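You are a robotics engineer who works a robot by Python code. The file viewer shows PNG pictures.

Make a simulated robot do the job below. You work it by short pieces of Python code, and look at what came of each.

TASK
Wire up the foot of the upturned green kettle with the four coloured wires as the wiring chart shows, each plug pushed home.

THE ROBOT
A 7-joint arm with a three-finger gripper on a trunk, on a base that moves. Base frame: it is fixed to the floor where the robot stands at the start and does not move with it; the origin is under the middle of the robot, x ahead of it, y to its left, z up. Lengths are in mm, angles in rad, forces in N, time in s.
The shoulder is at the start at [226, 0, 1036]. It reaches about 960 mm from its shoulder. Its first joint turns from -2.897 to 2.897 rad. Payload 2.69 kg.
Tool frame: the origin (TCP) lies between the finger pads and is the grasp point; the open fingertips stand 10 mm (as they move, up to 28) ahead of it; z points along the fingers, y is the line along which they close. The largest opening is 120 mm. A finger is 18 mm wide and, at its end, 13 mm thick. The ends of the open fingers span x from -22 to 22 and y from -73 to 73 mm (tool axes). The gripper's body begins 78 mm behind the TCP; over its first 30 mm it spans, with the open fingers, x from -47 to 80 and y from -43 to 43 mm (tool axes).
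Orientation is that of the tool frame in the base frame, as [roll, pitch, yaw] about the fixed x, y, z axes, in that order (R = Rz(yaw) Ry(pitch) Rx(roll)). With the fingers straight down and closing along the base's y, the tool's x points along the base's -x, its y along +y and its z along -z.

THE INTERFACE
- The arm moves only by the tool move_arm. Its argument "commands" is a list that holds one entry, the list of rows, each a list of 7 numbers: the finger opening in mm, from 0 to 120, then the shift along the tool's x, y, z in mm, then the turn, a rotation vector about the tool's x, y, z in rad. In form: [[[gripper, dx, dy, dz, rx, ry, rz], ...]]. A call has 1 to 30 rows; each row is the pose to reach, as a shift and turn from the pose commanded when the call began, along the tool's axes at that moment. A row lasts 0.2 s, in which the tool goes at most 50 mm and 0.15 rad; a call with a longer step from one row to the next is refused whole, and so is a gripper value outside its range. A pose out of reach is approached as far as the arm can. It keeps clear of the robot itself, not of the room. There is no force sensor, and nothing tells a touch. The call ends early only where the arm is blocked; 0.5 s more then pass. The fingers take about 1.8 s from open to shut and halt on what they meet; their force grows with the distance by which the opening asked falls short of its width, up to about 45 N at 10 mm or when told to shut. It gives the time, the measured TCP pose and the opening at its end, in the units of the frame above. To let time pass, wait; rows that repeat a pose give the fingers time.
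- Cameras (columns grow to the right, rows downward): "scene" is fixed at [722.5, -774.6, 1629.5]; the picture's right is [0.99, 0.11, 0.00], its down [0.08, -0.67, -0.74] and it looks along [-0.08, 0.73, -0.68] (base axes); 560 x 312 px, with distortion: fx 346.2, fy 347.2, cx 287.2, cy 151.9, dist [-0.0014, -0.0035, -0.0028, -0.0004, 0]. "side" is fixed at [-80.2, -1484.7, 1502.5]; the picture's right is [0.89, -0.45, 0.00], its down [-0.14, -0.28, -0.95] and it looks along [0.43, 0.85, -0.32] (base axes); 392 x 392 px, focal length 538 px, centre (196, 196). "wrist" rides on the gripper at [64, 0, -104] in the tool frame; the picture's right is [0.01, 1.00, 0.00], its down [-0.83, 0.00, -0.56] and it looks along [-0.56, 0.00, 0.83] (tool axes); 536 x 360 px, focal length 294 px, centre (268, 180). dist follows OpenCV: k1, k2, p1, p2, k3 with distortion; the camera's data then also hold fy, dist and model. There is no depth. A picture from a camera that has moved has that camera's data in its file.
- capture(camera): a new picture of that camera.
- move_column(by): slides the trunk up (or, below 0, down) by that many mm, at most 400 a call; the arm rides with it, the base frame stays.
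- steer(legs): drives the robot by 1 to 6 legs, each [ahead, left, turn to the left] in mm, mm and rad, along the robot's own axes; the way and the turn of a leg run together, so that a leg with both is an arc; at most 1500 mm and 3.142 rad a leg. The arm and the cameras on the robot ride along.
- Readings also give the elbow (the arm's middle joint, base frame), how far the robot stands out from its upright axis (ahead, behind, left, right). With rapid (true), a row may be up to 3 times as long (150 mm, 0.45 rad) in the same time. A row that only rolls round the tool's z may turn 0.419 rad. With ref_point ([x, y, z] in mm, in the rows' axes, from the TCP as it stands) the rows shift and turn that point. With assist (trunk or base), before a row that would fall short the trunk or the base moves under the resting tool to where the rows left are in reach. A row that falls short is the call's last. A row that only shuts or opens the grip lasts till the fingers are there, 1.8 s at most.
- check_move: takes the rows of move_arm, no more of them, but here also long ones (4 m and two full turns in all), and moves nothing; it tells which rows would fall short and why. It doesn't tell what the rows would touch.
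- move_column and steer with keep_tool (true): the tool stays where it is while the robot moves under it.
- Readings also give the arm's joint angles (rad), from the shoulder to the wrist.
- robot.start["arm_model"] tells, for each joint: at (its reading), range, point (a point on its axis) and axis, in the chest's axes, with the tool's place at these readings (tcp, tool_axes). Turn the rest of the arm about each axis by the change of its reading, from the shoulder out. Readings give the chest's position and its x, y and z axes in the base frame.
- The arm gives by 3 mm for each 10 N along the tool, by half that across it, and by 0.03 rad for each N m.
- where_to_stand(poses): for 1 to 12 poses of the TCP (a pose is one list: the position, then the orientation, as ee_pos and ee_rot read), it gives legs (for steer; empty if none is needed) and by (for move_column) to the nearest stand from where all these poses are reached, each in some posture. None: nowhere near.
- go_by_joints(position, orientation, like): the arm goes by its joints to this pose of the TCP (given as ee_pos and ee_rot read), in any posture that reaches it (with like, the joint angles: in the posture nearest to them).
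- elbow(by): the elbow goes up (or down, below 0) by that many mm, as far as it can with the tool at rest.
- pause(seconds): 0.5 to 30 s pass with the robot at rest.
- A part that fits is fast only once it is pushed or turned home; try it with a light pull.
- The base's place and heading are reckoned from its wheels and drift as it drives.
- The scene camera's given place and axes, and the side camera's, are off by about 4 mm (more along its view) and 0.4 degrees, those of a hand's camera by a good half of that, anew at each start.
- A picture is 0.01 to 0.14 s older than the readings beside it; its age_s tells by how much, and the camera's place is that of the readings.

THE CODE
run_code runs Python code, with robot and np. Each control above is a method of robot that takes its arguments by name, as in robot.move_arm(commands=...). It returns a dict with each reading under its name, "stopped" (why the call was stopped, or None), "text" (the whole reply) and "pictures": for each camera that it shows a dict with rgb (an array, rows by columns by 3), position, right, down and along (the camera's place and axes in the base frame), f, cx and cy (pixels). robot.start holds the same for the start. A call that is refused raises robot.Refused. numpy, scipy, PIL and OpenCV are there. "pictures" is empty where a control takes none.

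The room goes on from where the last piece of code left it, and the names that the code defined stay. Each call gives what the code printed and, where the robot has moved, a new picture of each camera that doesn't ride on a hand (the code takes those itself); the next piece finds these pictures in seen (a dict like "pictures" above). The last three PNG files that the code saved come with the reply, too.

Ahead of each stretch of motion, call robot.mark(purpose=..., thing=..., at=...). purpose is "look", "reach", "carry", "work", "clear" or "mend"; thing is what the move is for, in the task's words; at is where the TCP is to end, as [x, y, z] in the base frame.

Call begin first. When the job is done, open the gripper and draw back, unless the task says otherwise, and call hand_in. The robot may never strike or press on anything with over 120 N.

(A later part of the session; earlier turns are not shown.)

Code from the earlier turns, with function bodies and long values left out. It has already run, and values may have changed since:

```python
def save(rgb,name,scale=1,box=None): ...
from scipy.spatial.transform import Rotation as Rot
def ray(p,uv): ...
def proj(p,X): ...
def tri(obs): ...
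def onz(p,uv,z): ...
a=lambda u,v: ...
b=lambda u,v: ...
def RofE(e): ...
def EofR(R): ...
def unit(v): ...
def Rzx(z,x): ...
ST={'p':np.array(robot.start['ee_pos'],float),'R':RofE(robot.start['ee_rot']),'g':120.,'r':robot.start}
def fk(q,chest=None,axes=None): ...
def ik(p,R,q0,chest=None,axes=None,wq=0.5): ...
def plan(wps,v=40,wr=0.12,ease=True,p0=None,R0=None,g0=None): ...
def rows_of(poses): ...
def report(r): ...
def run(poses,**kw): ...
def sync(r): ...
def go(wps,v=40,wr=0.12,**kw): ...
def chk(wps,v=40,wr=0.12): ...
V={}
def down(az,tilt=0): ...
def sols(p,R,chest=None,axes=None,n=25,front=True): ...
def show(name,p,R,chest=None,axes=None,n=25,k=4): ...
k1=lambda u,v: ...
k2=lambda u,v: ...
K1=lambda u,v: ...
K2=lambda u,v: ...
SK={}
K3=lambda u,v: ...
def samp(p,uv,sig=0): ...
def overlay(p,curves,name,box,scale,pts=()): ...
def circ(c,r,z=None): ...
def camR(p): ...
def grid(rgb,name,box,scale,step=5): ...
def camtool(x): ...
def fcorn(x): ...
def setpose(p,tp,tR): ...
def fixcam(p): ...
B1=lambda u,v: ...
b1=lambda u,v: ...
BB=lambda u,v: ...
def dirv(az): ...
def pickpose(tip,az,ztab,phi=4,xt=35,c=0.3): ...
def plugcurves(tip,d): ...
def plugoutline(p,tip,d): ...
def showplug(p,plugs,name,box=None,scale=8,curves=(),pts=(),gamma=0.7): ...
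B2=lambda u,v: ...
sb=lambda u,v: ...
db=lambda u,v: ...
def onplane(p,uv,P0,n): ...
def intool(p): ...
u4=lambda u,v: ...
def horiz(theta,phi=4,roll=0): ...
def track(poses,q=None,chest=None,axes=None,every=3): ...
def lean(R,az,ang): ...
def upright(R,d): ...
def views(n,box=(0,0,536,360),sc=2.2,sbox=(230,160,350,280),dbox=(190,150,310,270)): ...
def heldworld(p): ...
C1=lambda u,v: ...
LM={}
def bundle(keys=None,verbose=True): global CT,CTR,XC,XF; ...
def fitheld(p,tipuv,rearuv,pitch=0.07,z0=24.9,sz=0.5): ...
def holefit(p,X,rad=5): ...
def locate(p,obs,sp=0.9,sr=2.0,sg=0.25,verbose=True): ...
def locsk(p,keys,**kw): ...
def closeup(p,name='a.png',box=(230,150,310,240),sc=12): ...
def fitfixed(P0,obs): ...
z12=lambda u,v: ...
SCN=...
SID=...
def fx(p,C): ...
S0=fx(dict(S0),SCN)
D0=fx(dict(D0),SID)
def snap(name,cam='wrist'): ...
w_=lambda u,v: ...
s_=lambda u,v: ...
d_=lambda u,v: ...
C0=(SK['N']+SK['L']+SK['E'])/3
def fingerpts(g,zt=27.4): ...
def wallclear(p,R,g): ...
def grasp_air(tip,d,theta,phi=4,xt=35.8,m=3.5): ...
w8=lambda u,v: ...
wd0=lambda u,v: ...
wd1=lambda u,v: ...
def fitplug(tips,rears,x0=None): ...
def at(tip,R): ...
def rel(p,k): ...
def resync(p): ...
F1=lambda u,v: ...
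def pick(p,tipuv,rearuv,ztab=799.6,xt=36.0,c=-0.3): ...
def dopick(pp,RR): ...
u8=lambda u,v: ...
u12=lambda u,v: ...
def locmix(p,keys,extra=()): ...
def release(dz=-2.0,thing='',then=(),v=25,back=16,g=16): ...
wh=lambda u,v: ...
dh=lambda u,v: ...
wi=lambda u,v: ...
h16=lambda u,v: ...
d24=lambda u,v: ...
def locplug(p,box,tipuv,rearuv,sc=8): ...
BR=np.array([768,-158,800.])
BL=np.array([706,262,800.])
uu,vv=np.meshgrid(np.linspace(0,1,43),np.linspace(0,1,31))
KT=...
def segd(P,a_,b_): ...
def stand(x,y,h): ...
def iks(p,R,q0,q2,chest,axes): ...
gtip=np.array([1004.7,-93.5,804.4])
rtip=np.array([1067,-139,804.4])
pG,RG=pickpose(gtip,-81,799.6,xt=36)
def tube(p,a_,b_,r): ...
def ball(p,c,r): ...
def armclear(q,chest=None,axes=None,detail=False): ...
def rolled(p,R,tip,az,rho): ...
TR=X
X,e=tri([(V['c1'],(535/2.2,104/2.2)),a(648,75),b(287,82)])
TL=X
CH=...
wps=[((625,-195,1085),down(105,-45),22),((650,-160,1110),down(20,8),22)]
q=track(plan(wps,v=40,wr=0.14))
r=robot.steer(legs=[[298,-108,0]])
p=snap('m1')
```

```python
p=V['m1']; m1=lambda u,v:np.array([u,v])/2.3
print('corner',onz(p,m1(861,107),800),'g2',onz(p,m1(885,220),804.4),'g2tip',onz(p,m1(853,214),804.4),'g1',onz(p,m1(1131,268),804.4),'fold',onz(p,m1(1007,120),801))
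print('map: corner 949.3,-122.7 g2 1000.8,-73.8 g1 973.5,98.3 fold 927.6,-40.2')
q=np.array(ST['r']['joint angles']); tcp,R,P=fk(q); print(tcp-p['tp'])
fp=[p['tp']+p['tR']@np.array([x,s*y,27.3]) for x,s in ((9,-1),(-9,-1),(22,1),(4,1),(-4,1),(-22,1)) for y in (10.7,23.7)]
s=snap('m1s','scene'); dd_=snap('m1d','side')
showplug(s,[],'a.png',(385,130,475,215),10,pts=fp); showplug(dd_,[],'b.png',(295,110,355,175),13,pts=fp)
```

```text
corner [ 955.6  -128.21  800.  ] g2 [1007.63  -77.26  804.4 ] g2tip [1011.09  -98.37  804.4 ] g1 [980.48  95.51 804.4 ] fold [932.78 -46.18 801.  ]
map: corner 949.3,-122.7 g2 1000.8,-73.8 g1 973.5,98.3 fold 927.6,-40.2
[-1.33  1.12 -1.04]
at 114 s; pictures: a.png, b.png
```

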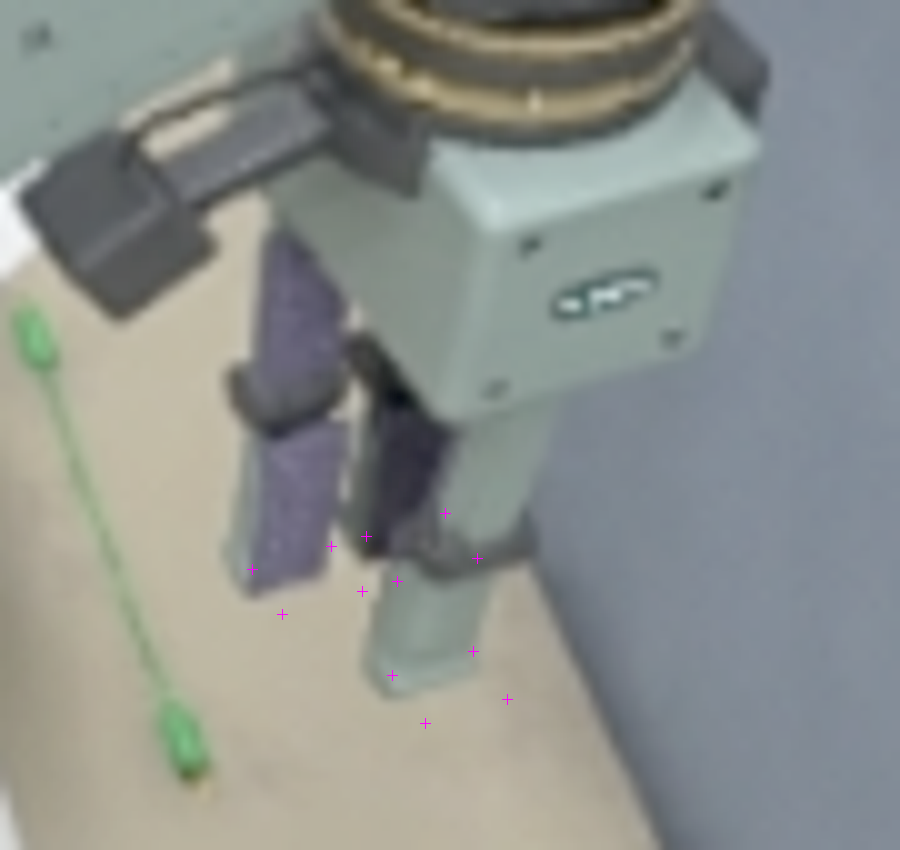

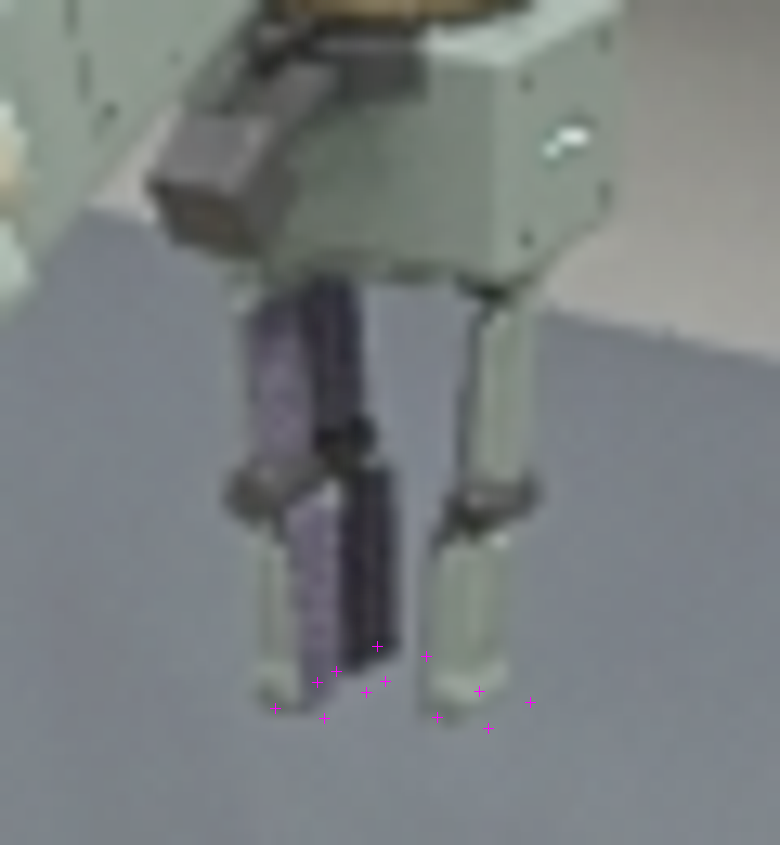

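```python
def remap(t,psi=0.,c=None):
    global C0,CH,KT,TR,TL,BR,BL,gtip,rtip
    c=C0.copy() if c is None else np.array(c,float); Q=Rot.from_rotvec([0,0,psi]).as_matrix(); t=np.array([t[0],t[1],0.])
    f=lambda X:(np.array(X)-c)@Q.T+c+t
    for D in (SK,LM):
        for k in D: D[k]=f(D[k])
    C0,CH,KT,TR,TL,BR,BL,gtip,rtip=[f(X) for X in (C0,CH,KT,TR,TL,BR,BL,gtip,rtip)]
    for C in (SCN,SID):
        C['position']=f(C['position'])
        for k in ('right','down','along'): C[k]=Q@C[k]
    fx(S0,SCN); fx(D0,SID)
remap((6.3,-4.3))
gtip=np.array([1011.0,-98.0,804.4])
def gpose(tip,az,phi=2,rho=-4,c=-0.5,xt=36):
    pq,Rq=rolled(*pickpose(tip,az,799.6,phi=phi,xt=xt,c=0),tip,az,rho)
    low=min((pq+Rq@[x,y,27.4])[2] for x,y in ((22,18),(22,5),(9,-18),(-22,18)))
    return pq+[0,0,799.6+c-low],Rq
pG,RG=gpose(gtip,-81); print(pG,RG.T@(gtip-pG))
def trackc(poses,q=None,every=2):
    q=np.array(ST['r']['joint angles']) if q is None else q
    for i,(p,R,g) in enumerate(poses):
        q,e=ik(p,R,q)
        if i%every==0 or i==len(poses)-1: print(i,np.round(p),np.round(q,2).tolist(),'err %.1f'%e,np.round(armclear(q)))
    return q
wps=[((1010,-190,1075),down(-30,4),22),(pG+[12,0,170],RG,22)]
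q=trackc(plan(wps,v=40,wr=0.14)); trackc(plan([(pG,RG,22)],p0=wps[-1][0],R0=RG,v=30),q); chk(wps+[(pG,RG,22)])
```

```text
[1006.87  -61.34  828.44] [-35.99   0.02  25.37]
0 [ 957. -269. 1108.] [1.06, 1.95, -1.18, 1.35, 1.87, -1.86, 0.12] err 0.0 [144.  43.]
2 [ 972. -247. 1099.] [1.0, 1.97, -1.24, 1.33, 1.87, -1.84, 0.38] err 0.0 [124.  36.]
4 [ 989. -221. 1088.] [0.91, 1.99, -1.31, 1.29, 1.87, -1.83, 0.67] err 0.0 [106.  28.]
6 [1006. -195. 1077.] [0.82, 2.0, -1.38, 1.23, 1.87, -1.83, 0.95] err 0.0 [95. 22.]
8 [1012. -160. 1057.] [0.74, 2.0, -1.44, 1.22, 1.88, -1.82, 1.28] err 0.0 [77. 17.]
10 [1015. -121. 1034.] [0.66, 1.99, -1.5, 1.22, 1.91, -1.81, 1.6] err 0.0 [68. 13.]
12 [1017.  -83. 1011.] [0.57, 1.98, -1.56, 1.2, 1.93, -1.79, 1.92] err 0.0 [68. 10.]
14 [1019.  -61.  998.] [0.52, 1.97, -1.59, 1.18, 1.95, -1.78, 2.09] err 0.0 [70. 10.]
0 [1018.  -61.  989.] [0.53, 1.95, -1.59, 1.2, 1.94, -1.77, 2.1] err 0.0 [67.  6.]
2 [1015.  -61.  941.] [0.56, 1.9, -1.62, 1.29, 1.91, -1.69, 2.13] err 0.0 [ 63. -13.]
4 [1011.  -61.  886.] [0.58, 1.83, -1.67, 1.36, 1.86, -1.61, 2.17] err 0.0 [ 24. -34.]
6 [1008.  -61.  838.] [0.59, 1.78, -1.72, 1.4, 1.81, -1.54, 2.19] err 0.0 [-12. -50.]
7 [1007.  -61.  828.] [0.59, 1.76, -1.73, 1.41, 1.8, -1.53, 2.2] err 0.0 [-18. -51.]
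every row is in reach
at 114 s; pictures: scene, side
```

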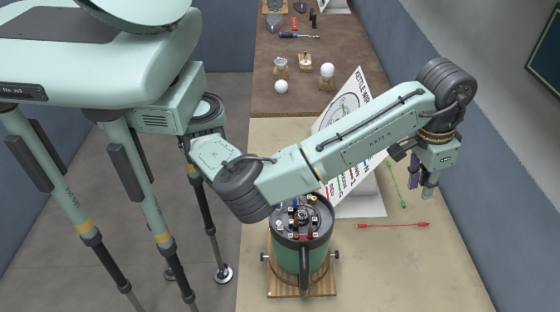

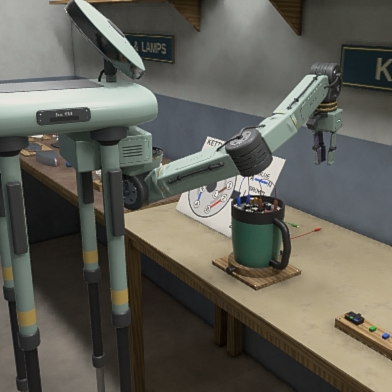

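```python
r=robot.elbow(by=80); report(r); resync(snap('m2'))
wps=[((1010,-190,1075),down(-30,4),22),(pG+[12,0,170],RG,22),(pG+[4,0,70],RG,22)]
q=trackc(plan(wps,v=40,wr=0.14)); chk(wps)
```

```text
t 115.0 pos [ 954.5 -274.  1110. ] err [ 0.5 -0.4  0.2] roterr(mrad) [-0.68  1.88  0.  ] g 21.5 stopped None
  q [1.141, 2.138, -1.403, 1.358, 2.112, -1.681, -0.014] elbow [587.5, -367.7, 1236.5] chest [330.9, -109.8, 1034.7]
0 [ 958. -270. 1107.] [1.12, 2.14, -1.42, 1.35, 2.11, -1.68, 0.03] err 0.0 [144.  87.]
2 [ 972. -248. 1098.] [1.05, 2.16, -1.48, 1.33, 2.11, -1.66, 0.29] err 0.0 [124.  80.]
4 [ 989. -223. 1088.] [0.95, 2.16, -1.53, 1.29, 2.09, -1.67, 0.59] err 0.0 [107.  69.]
6 [1005. -197. 1078.] [0.84, 2.16, -1.6, 1.23, 2.09, -1.68, 0.87] err 0.0 [96. 60.]
8 [1012. -163. 1059.] [0.75, 2.16, -1.67, 1.22, 2.1, -1.68, 1.18] err 0.0 [79. 55.]
10 [1014. -126. 1037.] [0.66, 2.16, -1.74, 1.22, 2.13, -1.66, 1.49] err 0.0 [68. 52.]
12 [1017.  -88. 1014.] [0.57, 2.14, -1.8, 1.2, 2.16, -1.65, 1.8] err 0.0 [67. 50.]
14 [1017.  -61.  977.] [0.51, 2.11, -1.86, 1.23, 2.17, -1.59, 2.03] err 0.0 [64. 43.]
16 [1012.  -61.  911.] [0.54, 2.05, -1.9, 1.33, 2.12, -1.48, 2.08] err 0.0 [62. 22.]
17 [1011.  -61.  898.] [0.54, 2.03, -1.91, 1.35, 2.11, -1.45, 2.09] err 0.0 [55. 18.]
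every row is in reach
at 115 s; pictures: scene, side
```

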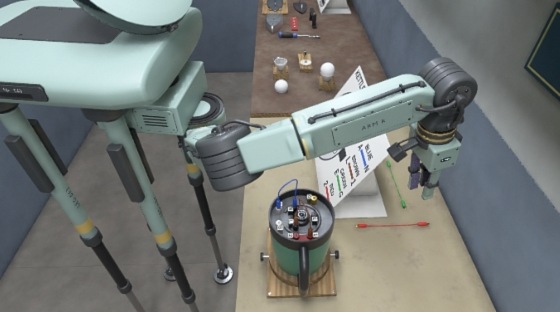

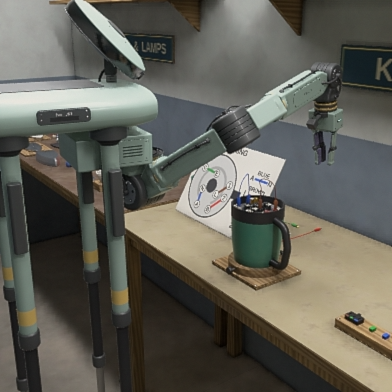

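```python
wps[-1]=(pG+[5,0,90],RG,22)
r=go(wps,v=40,wr=0.14); print(armclear(np.array(r['joint angles']),detail=True))
p=snap('m3'); showplug(p,[(gtip,dirv(-81))],'a.png',(0,0,536,360),2.3,curves=[circ(C0,75,1002.9)]); box=showplug(p,[(gtip,dirv(-81))],'b.png')
```

```text
t 119.4 pos [1008.2  -60.7  918. ] err [-3.67  0.64 -0.44] roterr(mrad) [-1.63 -3.57  3.81] g 21.5 stopped None
  q [0.578, 1.911, -1.682, 1.349, 1.932, -1.618, 2.154] elbow [732.9, -268.9, 1149.9] chest [330.8, -109.7, 1034.8]
[array([188., 172.,  94.,  54.,  96.,  58.,  92.]), array([-13.,  -8.,   9.,  84., 299., 261., 328.])]
at 119 s; pictures: scene, side, a.png, b.png
```

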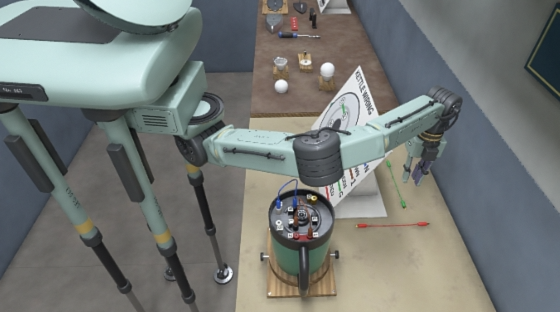

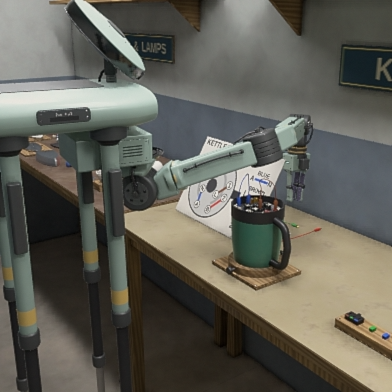

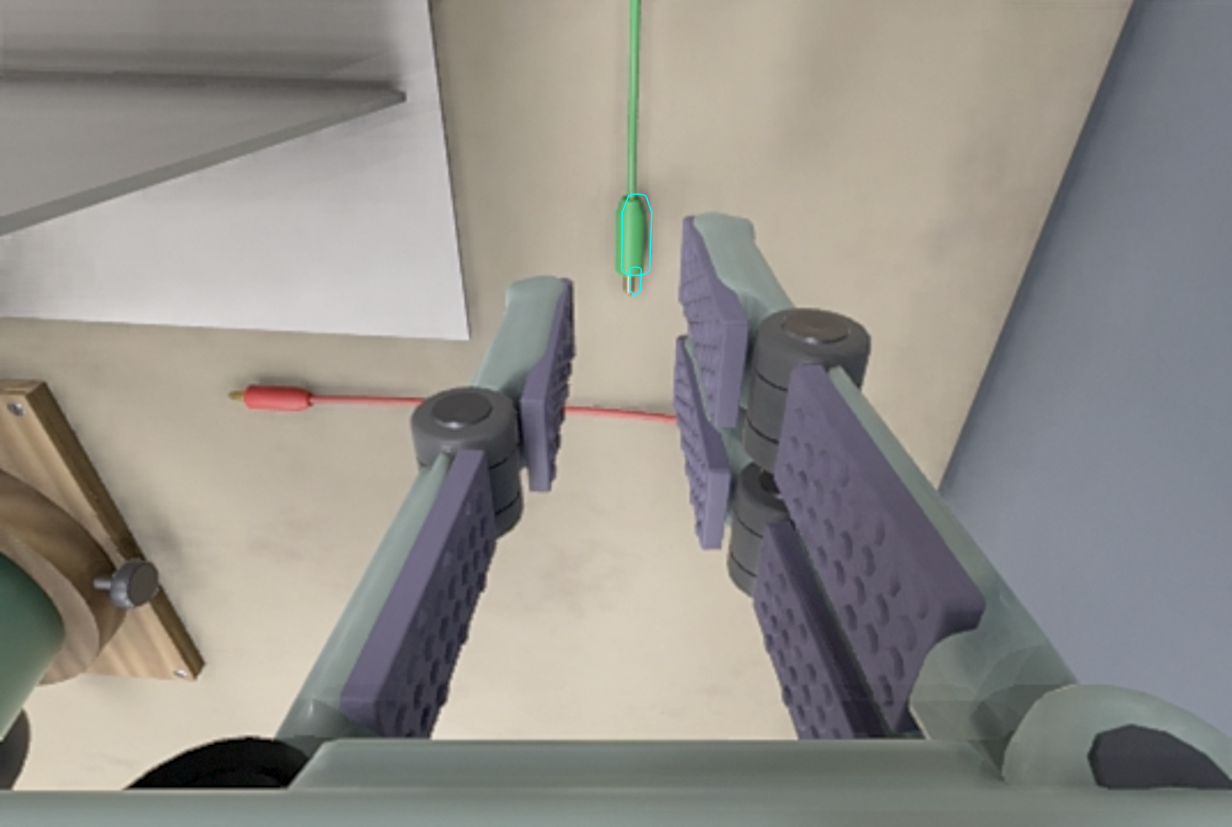

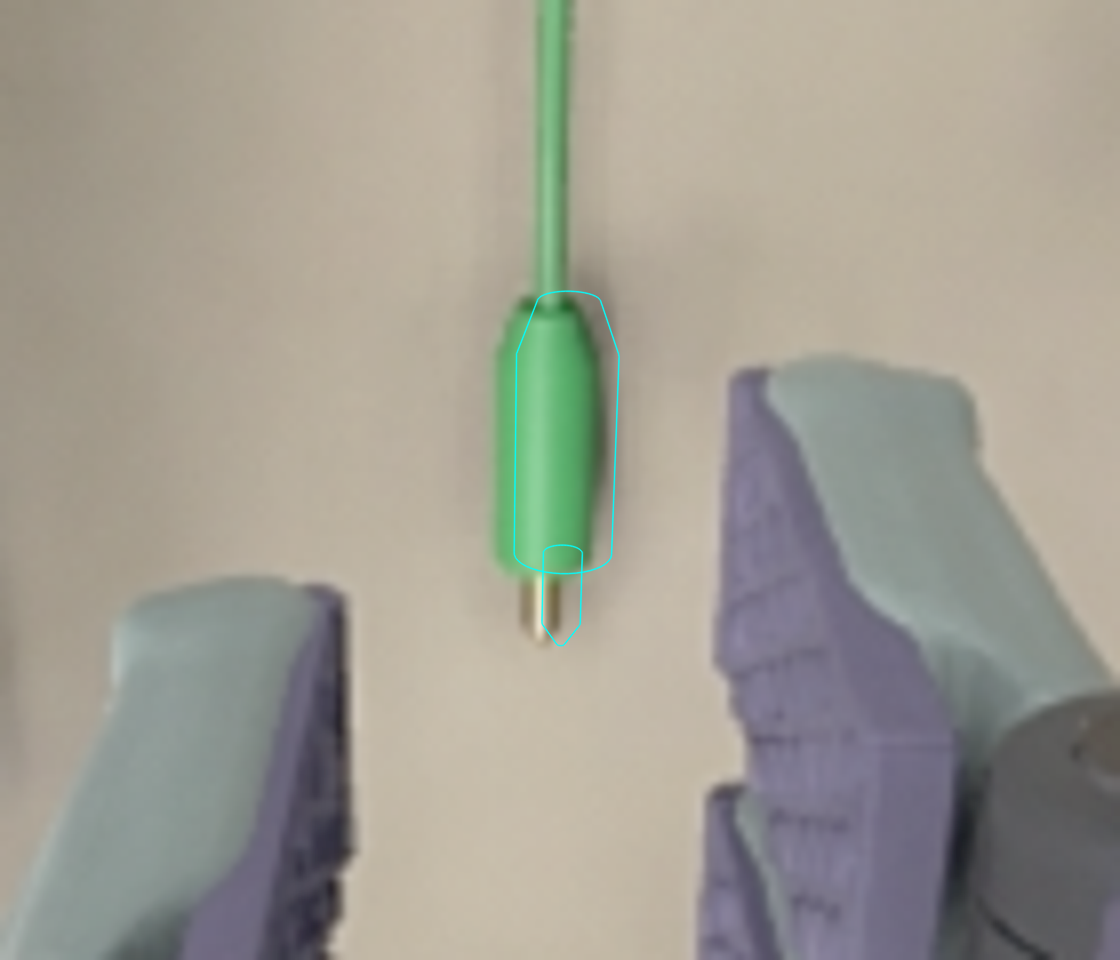

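```python
grid(snap('m3d','side')['rgb'],'b.png',(190,105,330,235),7)
gt=onz(p,np.array(box[:2])+np.array([540,645])/8,804.4); gr=onz(p,np.array(box[:2])+np.array([551,303])/8,804.4); az=np.degrees(np.arctan2(*(gt-gr)[1::-1])); print(gt,az,np.linalg.norm(gt-gr))
gtip=gt; pG,RG=gpose(gtip,az)
r=robot.elbow(by=90); report(r); resync(snap('m4')); print(armclear(np.array(r['joint angles']),detail=True))
trackc(plan([(pG+[0,0,14],RG,20)],v=30),every=1); trackc(plan([(pG,RG,20)],v=30),every=9)
```

```text
[1009.    -98.53  804.4 ] -81.67740600213877 34.3246644711169
t 120.4 pos [1008.2  -60.2  918.3] err [-3.67  1.14 -0.14] roterr(mrad) [-4.43 -5.04  3.85] g 21.5 stopped None
  q [0.492, 2.159, -2.049, 1.347, 2.269, -1.395, 2.023] elbow [718.2, -227.9, 1224.3] chest [330.7, -109.6, 1035.1]
[array([219., 203., 131.,  80.,  96.,  58.,  92.]), array([ 53.,  61.,  79., 125., 299., 261., 329.])]
0 [1008.  -60.  911.] [0.49, 2.15, -2.06, 1.36, 2.26, -1.38, 2.03] err 0.0 [58. 50.]
1 [1007.  -60.  893.] [0.49, 2.13, -2.07, 1.38, 2.25, -1.35, 2.04] err 0.0 [58. 45.]
2 [1006.  -61.  869.] [0.49, 2.1, -2.09, 1.39, 2.23, -1.31, 2.06] err 0.0 [41. 37.]
3 [1006.  -62.  851.] [0.49, 2.08, -2.11, 1.41, 2.21, -1.28, 2.07] err 0.0 [28. 31.]
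4 [1005.  -62.  842.] [0.49, 2.07, -2.11, 1.41, 2.2, -1.27, 2.08] err 0.0 [21. 28.]
0 [1008.  -60.  912.] [0.49, 2.15, -2.05, 1.36, 2.26, -1.38, 2.03] err 0.0 [58. 51.]
5 [1005.  -62.  828.] [0.48, 2.05, -2.13, 1.41, 2.19, -1.25, 2.08] err 0.0 [11. 23.]
at 120 s; pictures: scene, side, b.png
```

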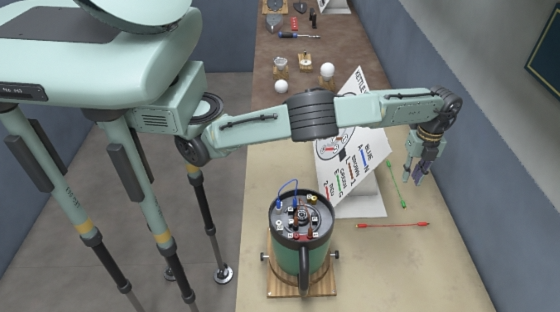

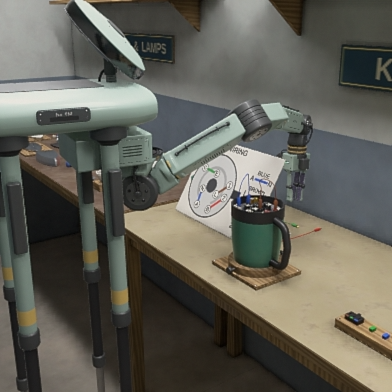

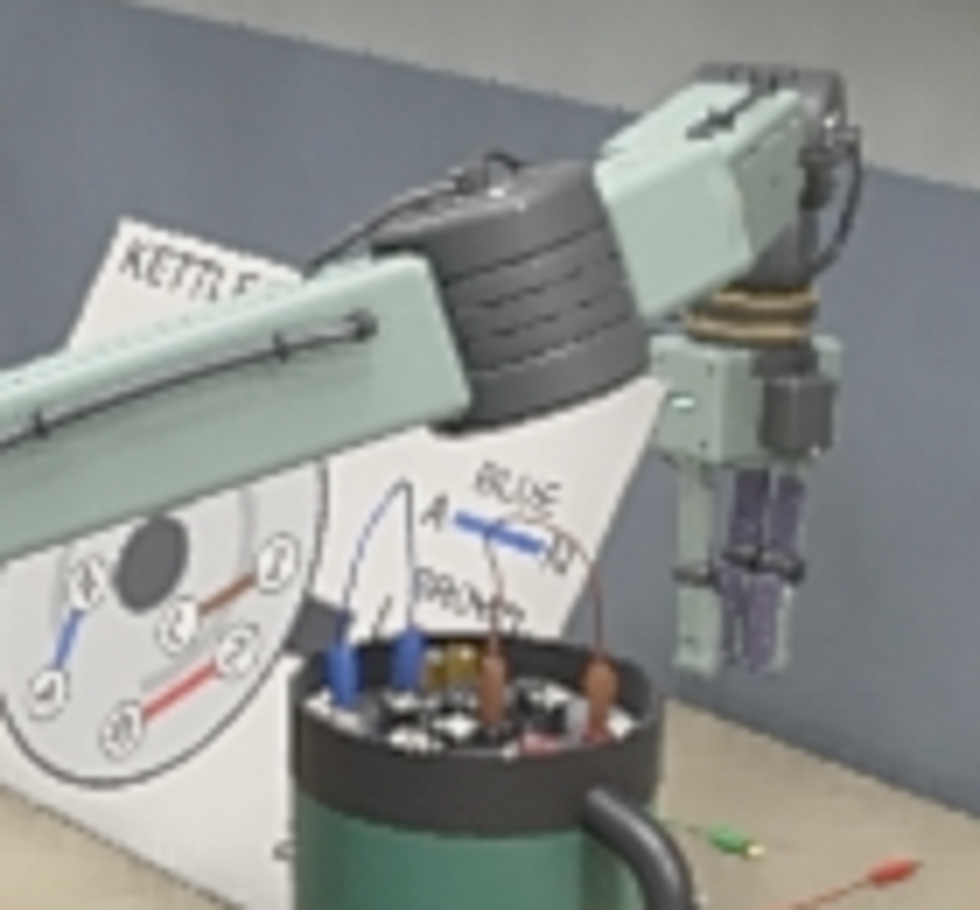

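```python
r=go([(pG+[0,0,15],RG,20)],v=30); print(armclear(np.array(r['joint angles']),detail=True))
p=snap('m5'); box=showplug(p,[(gtip,dirv(az))],'a.png'); grid(snap('m5d','side')['rgb'],'b.png',(190,105,330,235),7)
```

```text
t 121.8 pos [1007.3  -63.3  841.6] err [ 1.99 -1.48 -1.84] roterr(mrad) [ 5.94 -0.41 -4.45] g 20.6 stopped None
  q [0.565, 1.92, -1.89, 1.41, 1.991, -1.405, 2.161] elbow [738.6, -264.0, 1147.6] chest [330.9, -109.8, 1034.8]
[array([184., 168.,  76.,   5.,  65.,  61., 126.]), array([-15., -12.,   3.,  74., 278., 257., 325.])]
at 122 s; pictures: scene, side, a.png, b.png
```

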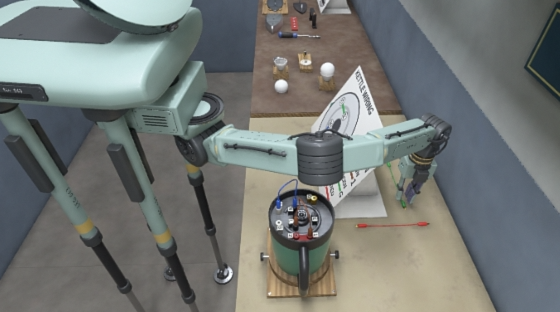

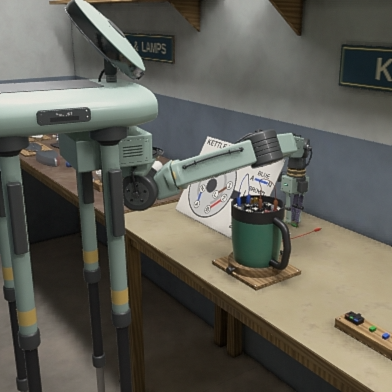

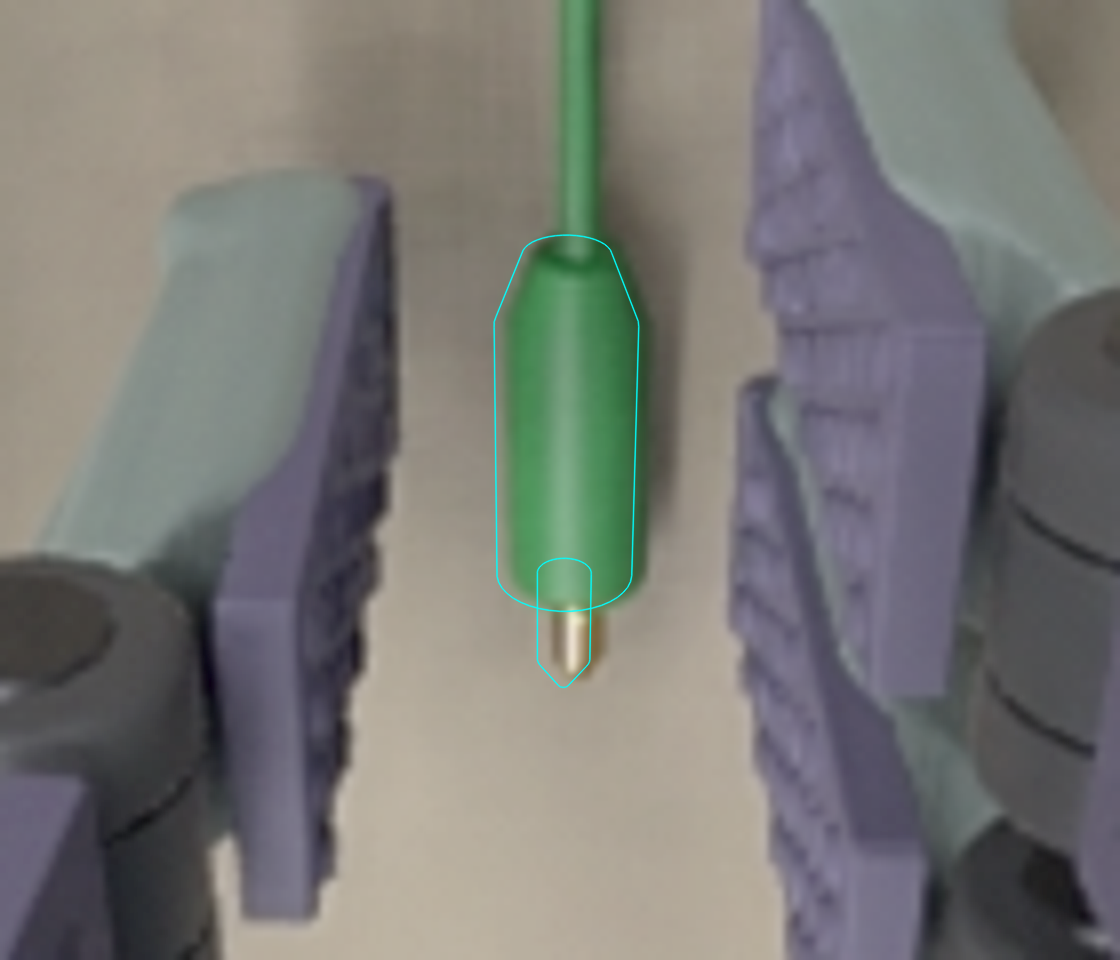

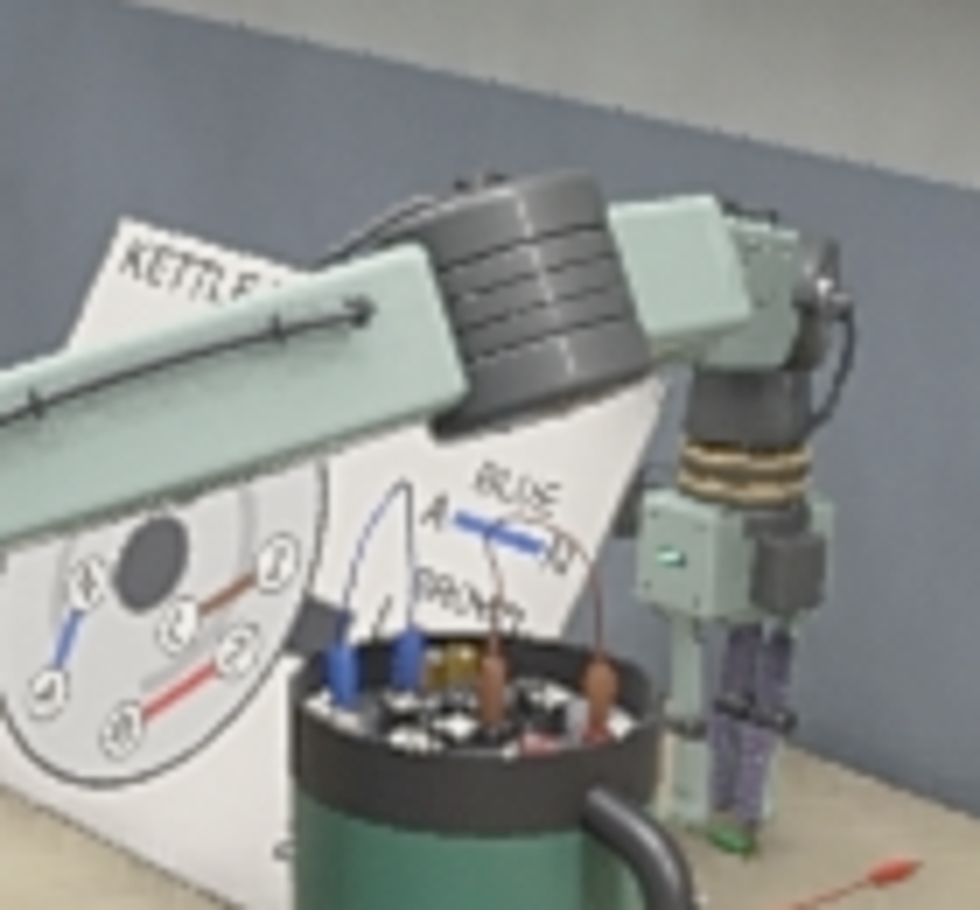

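```python
r=robot.elbow(by=90); report(r); print(armclear(np.array(r['joint angles']),detail=True))
p=snap('m6'); box=showplug(p,[(gtip,dirv(az))],'a.png'); print(box)
```

```text
t 123.1 pos [1007.5  -63.3  841.8] err [ 2.19 -1.48 -1.64] roterr(mrad) [ 1.66  8.06 -2.75] g 20.6 stopped None
  q [0.412, 2.149, -2.279, 1.4, 2.356, -1.192, 1.998] elbow [729.0, -215.0, 1215.0] chest [332.0, -111.1, 1036.2]
[array([200., 184.,  98.,  29.,  68.,  63., 128.]), array([ 52.,  58.,  75., 117., 280., 258., 325.])]
(201, 99, 341, 219)
at 123 s; pictures: scene, side, a.png
```

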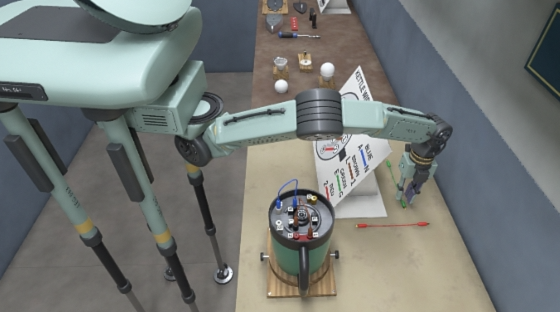

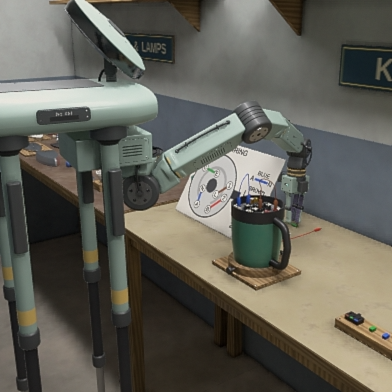

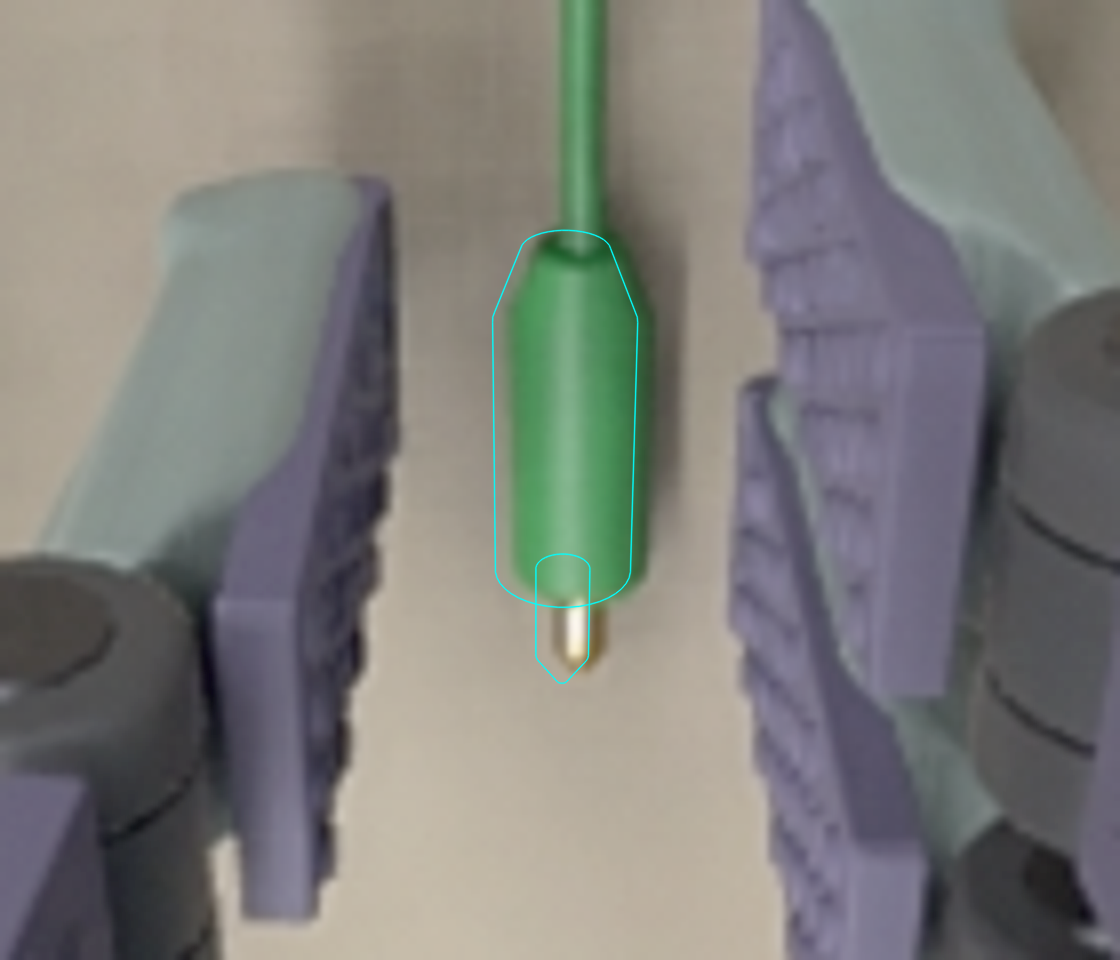

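```python
gt=onz(p,np.array(box[:2])+np.array([578,678])/8,804.4); gr=onz(p,np.array(box[:2])+np.array([582,250])/8,804.4); az=np.degrees(np.arctan2(*(gt-gr)[1::-1])); print(gt,az,np.linalg.norm(gt-gr))
resync(p); pG,RG=gpose(gt,az,xt=35.6,c=-0.9); print(pG-ST['p'])
r=run([(pG+[0,0,3.5],RG,17),(pG,RG,15),(pG,RG,3)]); print(armclear(np.array(r['joint angles']),detail=True))
p=snap('m7'); grid(p['rgb'],'a.png',(235,120,310,215),12); print(p['tR'].T@(gt-p['tp']))
```

```text
[1010.12  -98.12  804.4 ] -81.4727736475647 34.104009021017596
[ -0.6    1.17 -13.37]
t 124.4 pos [1005.2  -62.1  829.4] err [-1.16 -0.28  1.36] roterr(mrad) [ 4.11 -1.67 -5.99] g 9.5 stopped None
  q [0.424, 2.122, -2.26, 1.415, 2.314, -1.175, 2.026] elbow [729.2, -216.1, 1205.5] chest [332.0, -111.1, 1036.2]
[array([194., 178.,  90.,  19.,  65.,  62., 133.]), array([ 44.,  49.,  66., 111., 276., 258., 325.])]
[-35.87   2.01  25.67]
at 124 s; pictures: scene, side, a.png
```

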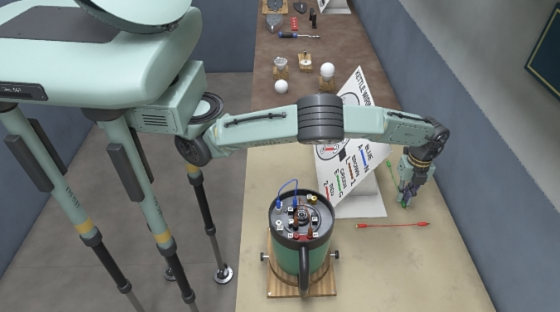

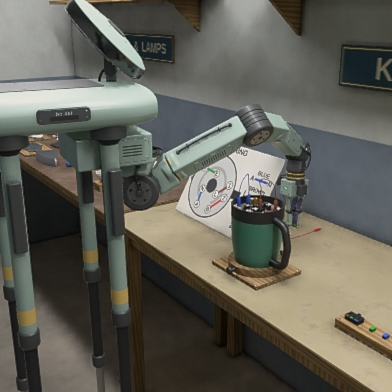

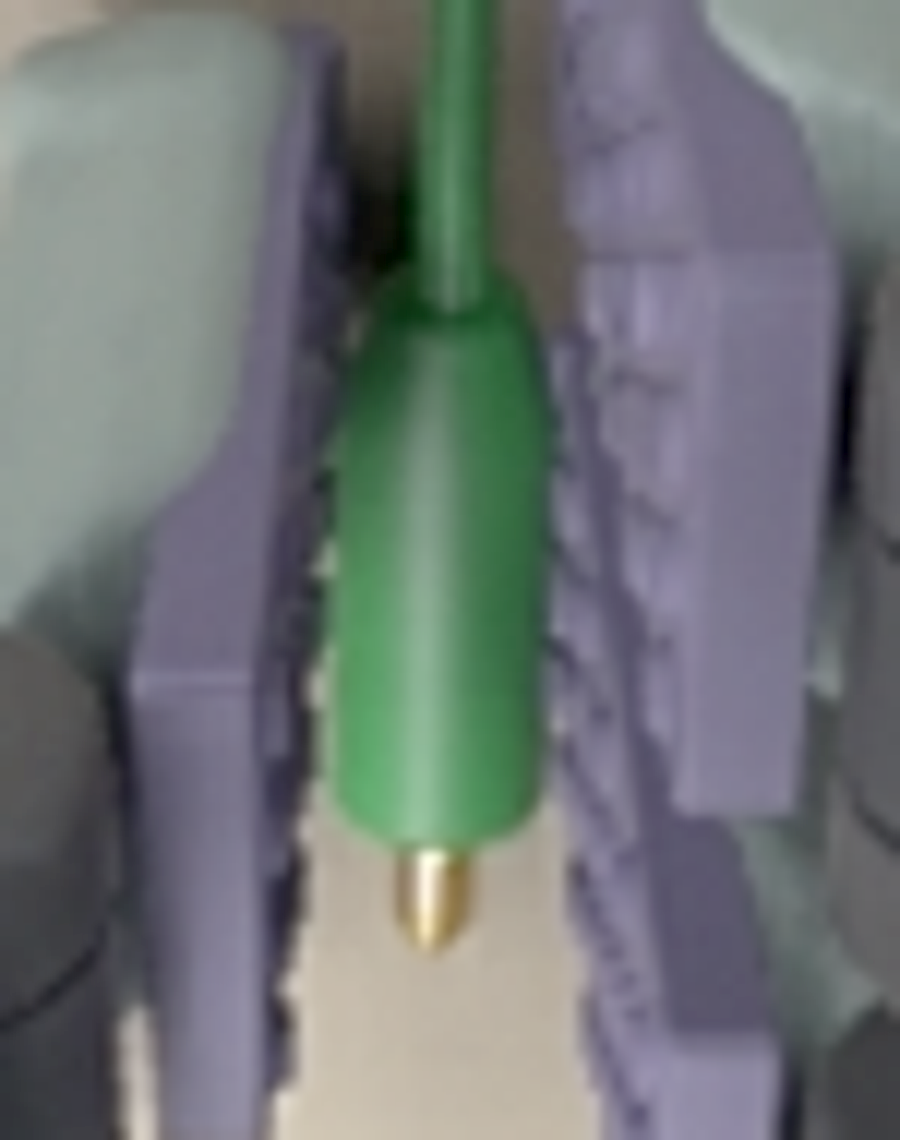

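```python
HELD=fitheld(V['m7'],u4(431,953),u4(455,300),pitch=0.035,z0=24.8)
RGs=upright(horiz(-24),HELD[1])
R2=Rot.from_rotvec(dirv(-81.5)*np.radians(38)).as_matrix()@ST['R']; print(R2[:,2])
R3=lean(upright(horiz(-18),HELD[1]),105,42)
wps=[(ST['p']+[2,8,110],None,None),((1018,-95,1050),Rot.from_rotvec(dirv(-81.5)*np.radians(10)).as_matrix()@ST['R'],None),((1025,-180,1135),R2,None),((1005,-245,1200),R3,None)]
ps=plan(wps,v=42,wr=0.14); print(len(ps)); q=trackc(ps); chk(wps,v=42,wr=0.14)
for p_,R,g in ps[::2]+ps[-1:]:
    r=-R@HELD[1]; print(np.round(p_),'rear az %.0f tilt %.0f'%(np.degrees(np.arctan2(r[1],r[0]))%360,np.degrees(np.arccos(r[2]))))
```

```text
held [-36.22  -0.41  25.99  -0.02   0.04] [-0.01  0.43  0.01 -0.33  0.4   0.2 ]
[ 0.56  0.05 -0.83]
23
0 [1007.  -61.  842.] [0.42, 2.14, -2.25, 1.41, 2.32, -1.2, 2.02] err 0.0 [28. 49.]
2 [1008.  -56.  915.] [0.48, 2.16, -2.07, 1.35, 2.29, -1.38, 2.04] err 0.0 [59. 54.]
4 [1013.  -74.  994.] [0.61, 2.16, -1.81, 1.34, 2.16, -1.51, 2.06] err 0.0 [53. 53.]
6 [1019. -108. 1063.] [0.76, 2.16, -1.58, 1.37, 2.04, -1.53, 2.05] err 0.0 [76. 58.]
8 [1023. -156. 1111.] [1.02, 2.16, -1.39, 1.53, 1.93, -1.35, 2.06] err 0.0 [97. 79.]
10 [1023. -185. 1140.] [1.21, 2.12, -1.28, 1.69, 1.82, -1.13, 2.16] err 0.0 [112. 101.]
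12 [1020. -196. 1151.] [1.36, 2.06, -1.23, 1.86, 1.64, -0.91, 2.42] err 0.0 [108. 116.]
14 [1017. -207. 1162.] [1.44, 1.97, -1.2, 2.01, 1.31, -0.77, 2.79] err 0.0 [103.  96.]
16 [1013. -218. 1173.] [1.37, 1.63, -1.09, 2.13, 0.87, -0.93, 3.0] err 0.0 [97. 17.]
18 [1010. -228. 1183.] [1.2, 1.25, -0.94, 2.21, 0.49, -1.08, 3.0] err 0.0 [ 90. -27.]
20 [1007. -239. 1194.] [1.0, 0.96, -0.8, 2.24, 0.14, -1.07, 3.0] err 0.0 [ 79. -41.]
22 [1005. -245. 1200.] [0.85, 0.83, -0.67, 2.24, -0.04, -1.01, 3.0] err 0.0 [ 70. -27.]
every row is in reach
[1007.  -61.  842.] rear az 97 tilt 90
[1008.  -56.  915.] rear az 97 tilt 90
[1013.  -74.  994.] rear az 97 tilt 90
[1019. -108. 1063.] rear az 97 tilt 90
[1023. -156. 1111.] rear az 98 tilt 89
[1023. -185. 1140.] rear az 95 tilt 86
[1020. -196. 1151.] rear az 92 tilt 78
[1017. -207. 1162.] rear az 90 tilt 69
[1013. -218. 1173.] rear az 91 tilt 61
[1010. -228. 1183.] rear az 94 tilt 52
[1007. -239. 1194.] rear az 100 tilt 45
[1005. -245. 1200.] rear az 105 tilt 42
[1005. -245. 1200.] rear az 105 tilt 42
at 124 s; pictures: scene, side
```

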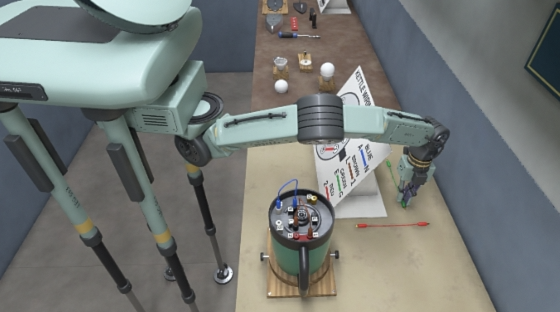

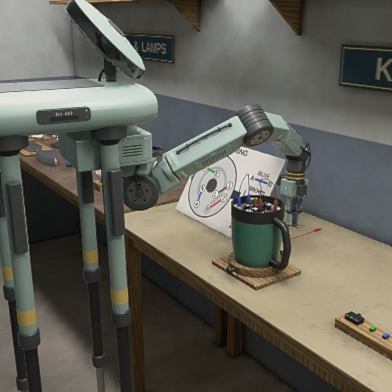

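```python
def Rgrav(theta,g):
    g=unit(g); z=dirv(theta)*np.sqrt(1-g[2]**2)+np.array([0,0,-g[2]]); u=unit(np.array([0,0,-1.])-z*g[2]); v=np.cross(z,u)
    c,s=unit(g[:2]); x=c*u-s*v; return Rzx(z,x)
M1=Rgrav(-24,(-0.28,-0.62,0.73)); M2=Rgrav(-24,(-0.62,-0.77,-0.12)); print(M1.T@[0,0,-1])
wps=[(ST['p']+[2,8,110],None,None),((1022,-100,1040),down(-45,0),None),((1010,-215,1100),down(55,0),None),((1000,-240,1160),Rgrav(-24,(-0.1,0.25,0.96)),None),((1000,-240,1215),M1,None)]
ps=plan(wps,v=45,wr=0.148); print(len(ps)); q=trackc(ps,every=3); chk(wps,v=45,wr=0.148)
for p_,R,g in ps[::3]+ps[-1:]:
    r=-R@HELD[1]; print(np.round(p_),'rear az %.0f tilt %.0f'%(np.degrees(np.arctan2(r[1],r[0]))%360,np.degrees(np.arccos(r[2]))))
ch=np.array(ST['r']['chest position'])+[-270,0,0]
w2=[((735,-200,1140),M2,None),at(SK['G']+[0,4,40],lean(RGs,105,18)),at(SK['G']+[0,0,-12],RGs)]
track(plan(w2,p0=np.array([730,-240,1215.]),R0=M1),q=q,chest=ch)
```

```text
[-0.28 -0.62  0.73]
41
0 [1007.  -61.  844.] [0.42, 2.14, -2.25, 1.41, 2.33, -1.2, 2.02] err 0.0 [29. 49.]
3 [1010.  -60.  953.] [0.52, 2.16, -1.97, 1.32, 2.25, -1.47, 1.94] err 0.0 [57. 54.]
6 [1020.  -92. 1023.] [0.6, 2.16, -1.8, 1.22, 2.2, -1.6, 1.45] err 0.0 [70. 54.]
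9 [1020. -122. 1051.] [0.65, 2.15, -1.71, 1.17, 2.16, -1.68, 0.96] err 0.0 [81. 51.]
12 [1017. -151. 1066.] [0.7, 2.13, -1.64, 1.14, 2.11, -1.74, 0.48] err 0.0 [89. 46.]
15 [1014. -180. 1082.] [0.74, 2.11, -1.58, 1.11, 2.06, -1.8, -0.0] err 0.0 [103.  43.]
18 [1011. -209. 1097.] [0.76, 2.09, -1.53, 1.06, 2.02, -1.85, -0.49] err 0.0 [122.  40.]
21 [1005. -229. 1132.] [0.86, 2.14, -1.44, 1.15, 1.94, -1.81, -0.89] err 0.0 [146.  59.]
24 [1000. -240. 1163.] [0.94, 2.16, -1.35, 1.24, 1.85, -1.77, -1.27] err 0.0 [166.  72.]
27 [1000. -240. 1174.] [0.92, 2.16, -1.31, 1.28, 1.73, -1.8, -1.66] err 0.0 [168.  72.]
30 [1000. -240. 1184.] [0.94, 2.16, -1.27, 1.36, 1.63, -1.79, -2.04] err 0.0 [169.  75.]
33 [1000. -240. 1194.] [1.0, 2.16, -1.23, 1.45, 1.57, -1.74, -2.43] err 0.0 [171.  81.]
36 [1000. -240. 1204.] [1.06, 2.15, -1.17, 1.54, 1.53, -1.66, -2.84] err 0.0 [174.  87.]
39 [1000. -240. 1214.] [1.17, 2.16, -1.15, 1.73, 1.48, -1.52, -3.0] err 45.8 [153. 104.]
40 [1000. -240. 1215.] [1.18, 2.16, -1.15, 1.77, 1.47, -1.5, -3.0] err 56.1 [147. 106.]
would fall short: row 19, 20, 21, 22, 23, 24, 25, 26, 27, 28, 29 (row 19: joint 2, 7 at its end (1 is at the shoulder); short by 3.0 mm and 1.763 rad; another posture of the arm reaches the last pose; with assist the robot looks for a place from which the rows are in reach)
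[1007.  -61.  844.] rear az 97 tilt 90
[1010.  -60.  953.] rear az 103 tilt 89
[1020.  -92. 1023.] rear az 128 tilt 88
[1020. -122. 1051.] rear az 153 tilt 88
[1017. -151. 1066.] rear az 178 tilt 88
[1014. -180. 1082.] rear az 203 tilt 88
[1011. -209. 1097.] rear az 228 tilt 88
[1005. -229. 1132.] rear az 251 tilt 86
[1000. -240. 1163.] rear az 273 tilt 78
[1000. -240. 1174.] rear az 297 tilt 67
[1000. -240. 1184.] rear az 324 tilt 60
[1000. -240. 1194.] rear az 353 tilt 58
[1000. -240. 1204.] rear az 22 tilt 62
[1000. -240. 1214.] rear az 46 tilt 70
[1000. -240. 1215.] rear az 48 tilt 71
0 [1.2, 2.16, -1.15, 1.79, 1.45, -1.47, -3.0] err 47.0 elb [ 296. -371. 1249.]
1 [1.23, 2.16, -1.16, 1.82, 1.41, -1.4, -3.0] err 27.0 elb [ 288. -375. 1249.]
3 [1.29, 2.13, -1.18, 1.97, 1.18, -1.3, -2.86] err 0.0 elb [ 275. -389. 1239.]
6 [1.26, 2.05, -1.33, 2.21, 0.62, -1.36, -2.44] err 0.0 elb [ 292. -402. 1208.]
9 [1.17, 1.92, -1.53, 2.29, 0.15, -1.54, -2.15] err 0.0 elb [ 324. -410. 1161.]
12 [1.22, 1.72, -1.58, 2.35, -0.05, -1.55, -1.89] err 0.0 elb [ 317. -434. 1091.]
15 [1.26, 1.55, -1.57, 2.37, -0.06, -1.53, -1.71] err 0.0 elb [ 305. -443. 1028.]
17 [1.27, 1.49, -1.55, 2.36, 0.01, -1.51, -1.66] err 0.0 elb [ 300. -444. 1010.]
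at 124 s; pictures: scene, side
```

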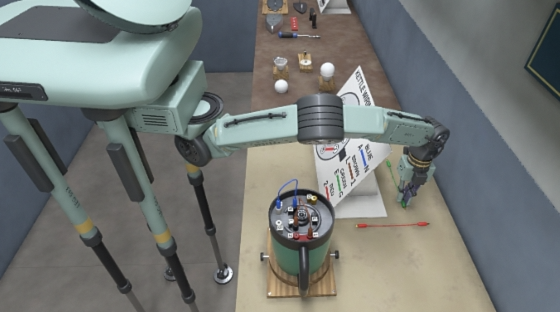

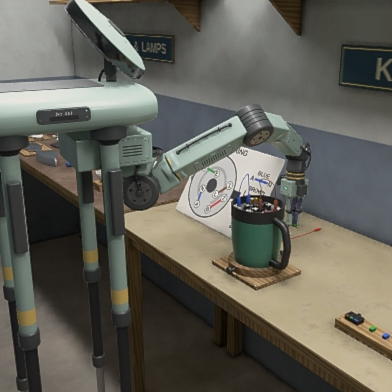

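```python
TP=Rgrav(-24,(-0.6,-0.05,0.8)); M2=Rgrav(-24,(-0.48,-0.87,-0.1))
wps=[(ST['p']+[2,8,110],None,None),((1022,-105,1040),down(-50,0),None),((1008,-215,1105),down(45,0),None),((1000,-235,1205),TP,None)]
ps=plan(wps,v=45,wr=0.148); print(len(ps)); q=trackc(ps,every=3); chk(wps,v=45,wr=0.148)
w2=[((735,-215,1175),Rgrav(-24,(-0.62,-0.62,0.48)),None),((730,-215,1140),M2,None),at(SK['G']+[0,4,40],lean(RGs,105,20)),at(SK['G']+[0,0,-12],RGs)]
track(plan(w2,p0=np.array([730,-235,1205.]),R0=TP),q=q,chest=ch)
```

```text
34
0 [1007.  -61.  843.] [0.42, 2.14, -2.25, 1.41, 2.33, -1.2, 2.02] err 0.0 [29. 49.]
3 [1010.  -62.  954.] [0.52, 2.16, -1.96, 1.31, 2.25, -1.47, 1.95] err 0.0 [56. 54.]
6 [1021. -102. 1034.] [0.62, 2.16, -1.77, 1.2, 2.19, -1.62, 1.44] err 0.0 [75. 54.]
9 [1019. -132. 1056.] [0.67, 2.15, -1.7, 1.17, 2.15, -1.69, 0.96] err 0.0 [82. 50.]
12 [1015. -160. 1073.] [0.71, 2.13, -1.63, 1.13, 2.1, -1.75, 0.49] err 0.0 [93. 47.]
15 [1011. -189. 1090.] [0.75, 2.11, -1.57, 1.09, 2.06, -1.81, 0.01] err 0.0 [111.  45.]
18 [1008. -215. 1107.] [0.77, 2.11, -1.52, 1.04, 2.01, -1.87, -0.47] err 0.0 [131.  44.]
21 [1006. -220. 1128.] [0.77, 2.15, -1.51, 1.1, 1.9, -1.88, -0.86] err 0.0 [139.  57.]
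24 [1004. -224. 1149.] [0.82, 2.16, -1.42, 1.22, 1.76, -1.86, -1.21] err 0.0 [146.  64.]
27 [1003. -228. 1170.] [0.91, 2.16, -1.31, 1.35, 1.66, -1.8, -1.58] err 0.0 [155.  71.]
30 [1001. -232. 1190.] [1.01, 2.15, -1.21, 1.47, 1.61, -1.7, -1.96] err 0.0 [168.  81.]
33 [1000. -235. 1205.] [1.08, 2.12, -1.14, 1.53, 1.59, -1.62, -2.25] err 0.0 [179.  85.]
would fall short: row 23, 24, 25, 26, 27, 28, 29, 30 (row 23: joint 2, 6 at its end (1 is at the shoulder); short by 8.0 mm and 5.061 rad; another posture of the arm reaches the last pose; with assist the robot looks for a place from which the rows are in reach)
0 [1.09, 2.13, -1.14, 1.55, 1.57, -1.61, -2.27] err 0.0 elb [ 328. -361. 1238.]
3 [1.15, 2.13, -1.16, 1.73, 1.43, -1.51, -2.4] err 0.0 elb [ 314. -370. 1239.]
6 [1.21, 2.13, -1.19, 1.91, 1.25, -1.39, -2.54] err 0.0 elb [ 296. -380. 1238.]
9 [1.26, 2.13, -1.3, 2.13, 0.87, -1.34, -2.44] err 0.0 elb [ 285. -386. 1236.]
12 [1.23, 2.12, -1.52, 2.27, 0.37, -1.43, -2.29] err 0.0 elb [ 295. -388. 1227.]
15 [1.23, 1.96, -1.59, 2.33, 0.12, -1.5, -2.05] err 0.0 elb [ 307. -413. 1173.]
18 [1.24, 1.77, -1.63, 2.36, -0.08, -1.54, -1.8] err 0.0 elb [ 311. -434. 1105.]
21 [1.26, 1.61, -1.6, 2.37, -0.04, -1.53, -1.64] err 0.0 elb [ 305. -443. 1049.]
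23 [1.27, 1.56, -1.57, 2.36, 0.03, -1.51, -1.6] err 0.0 elb [ 300. -445. 1031.]
at 124 s; pictures: scene, side
```

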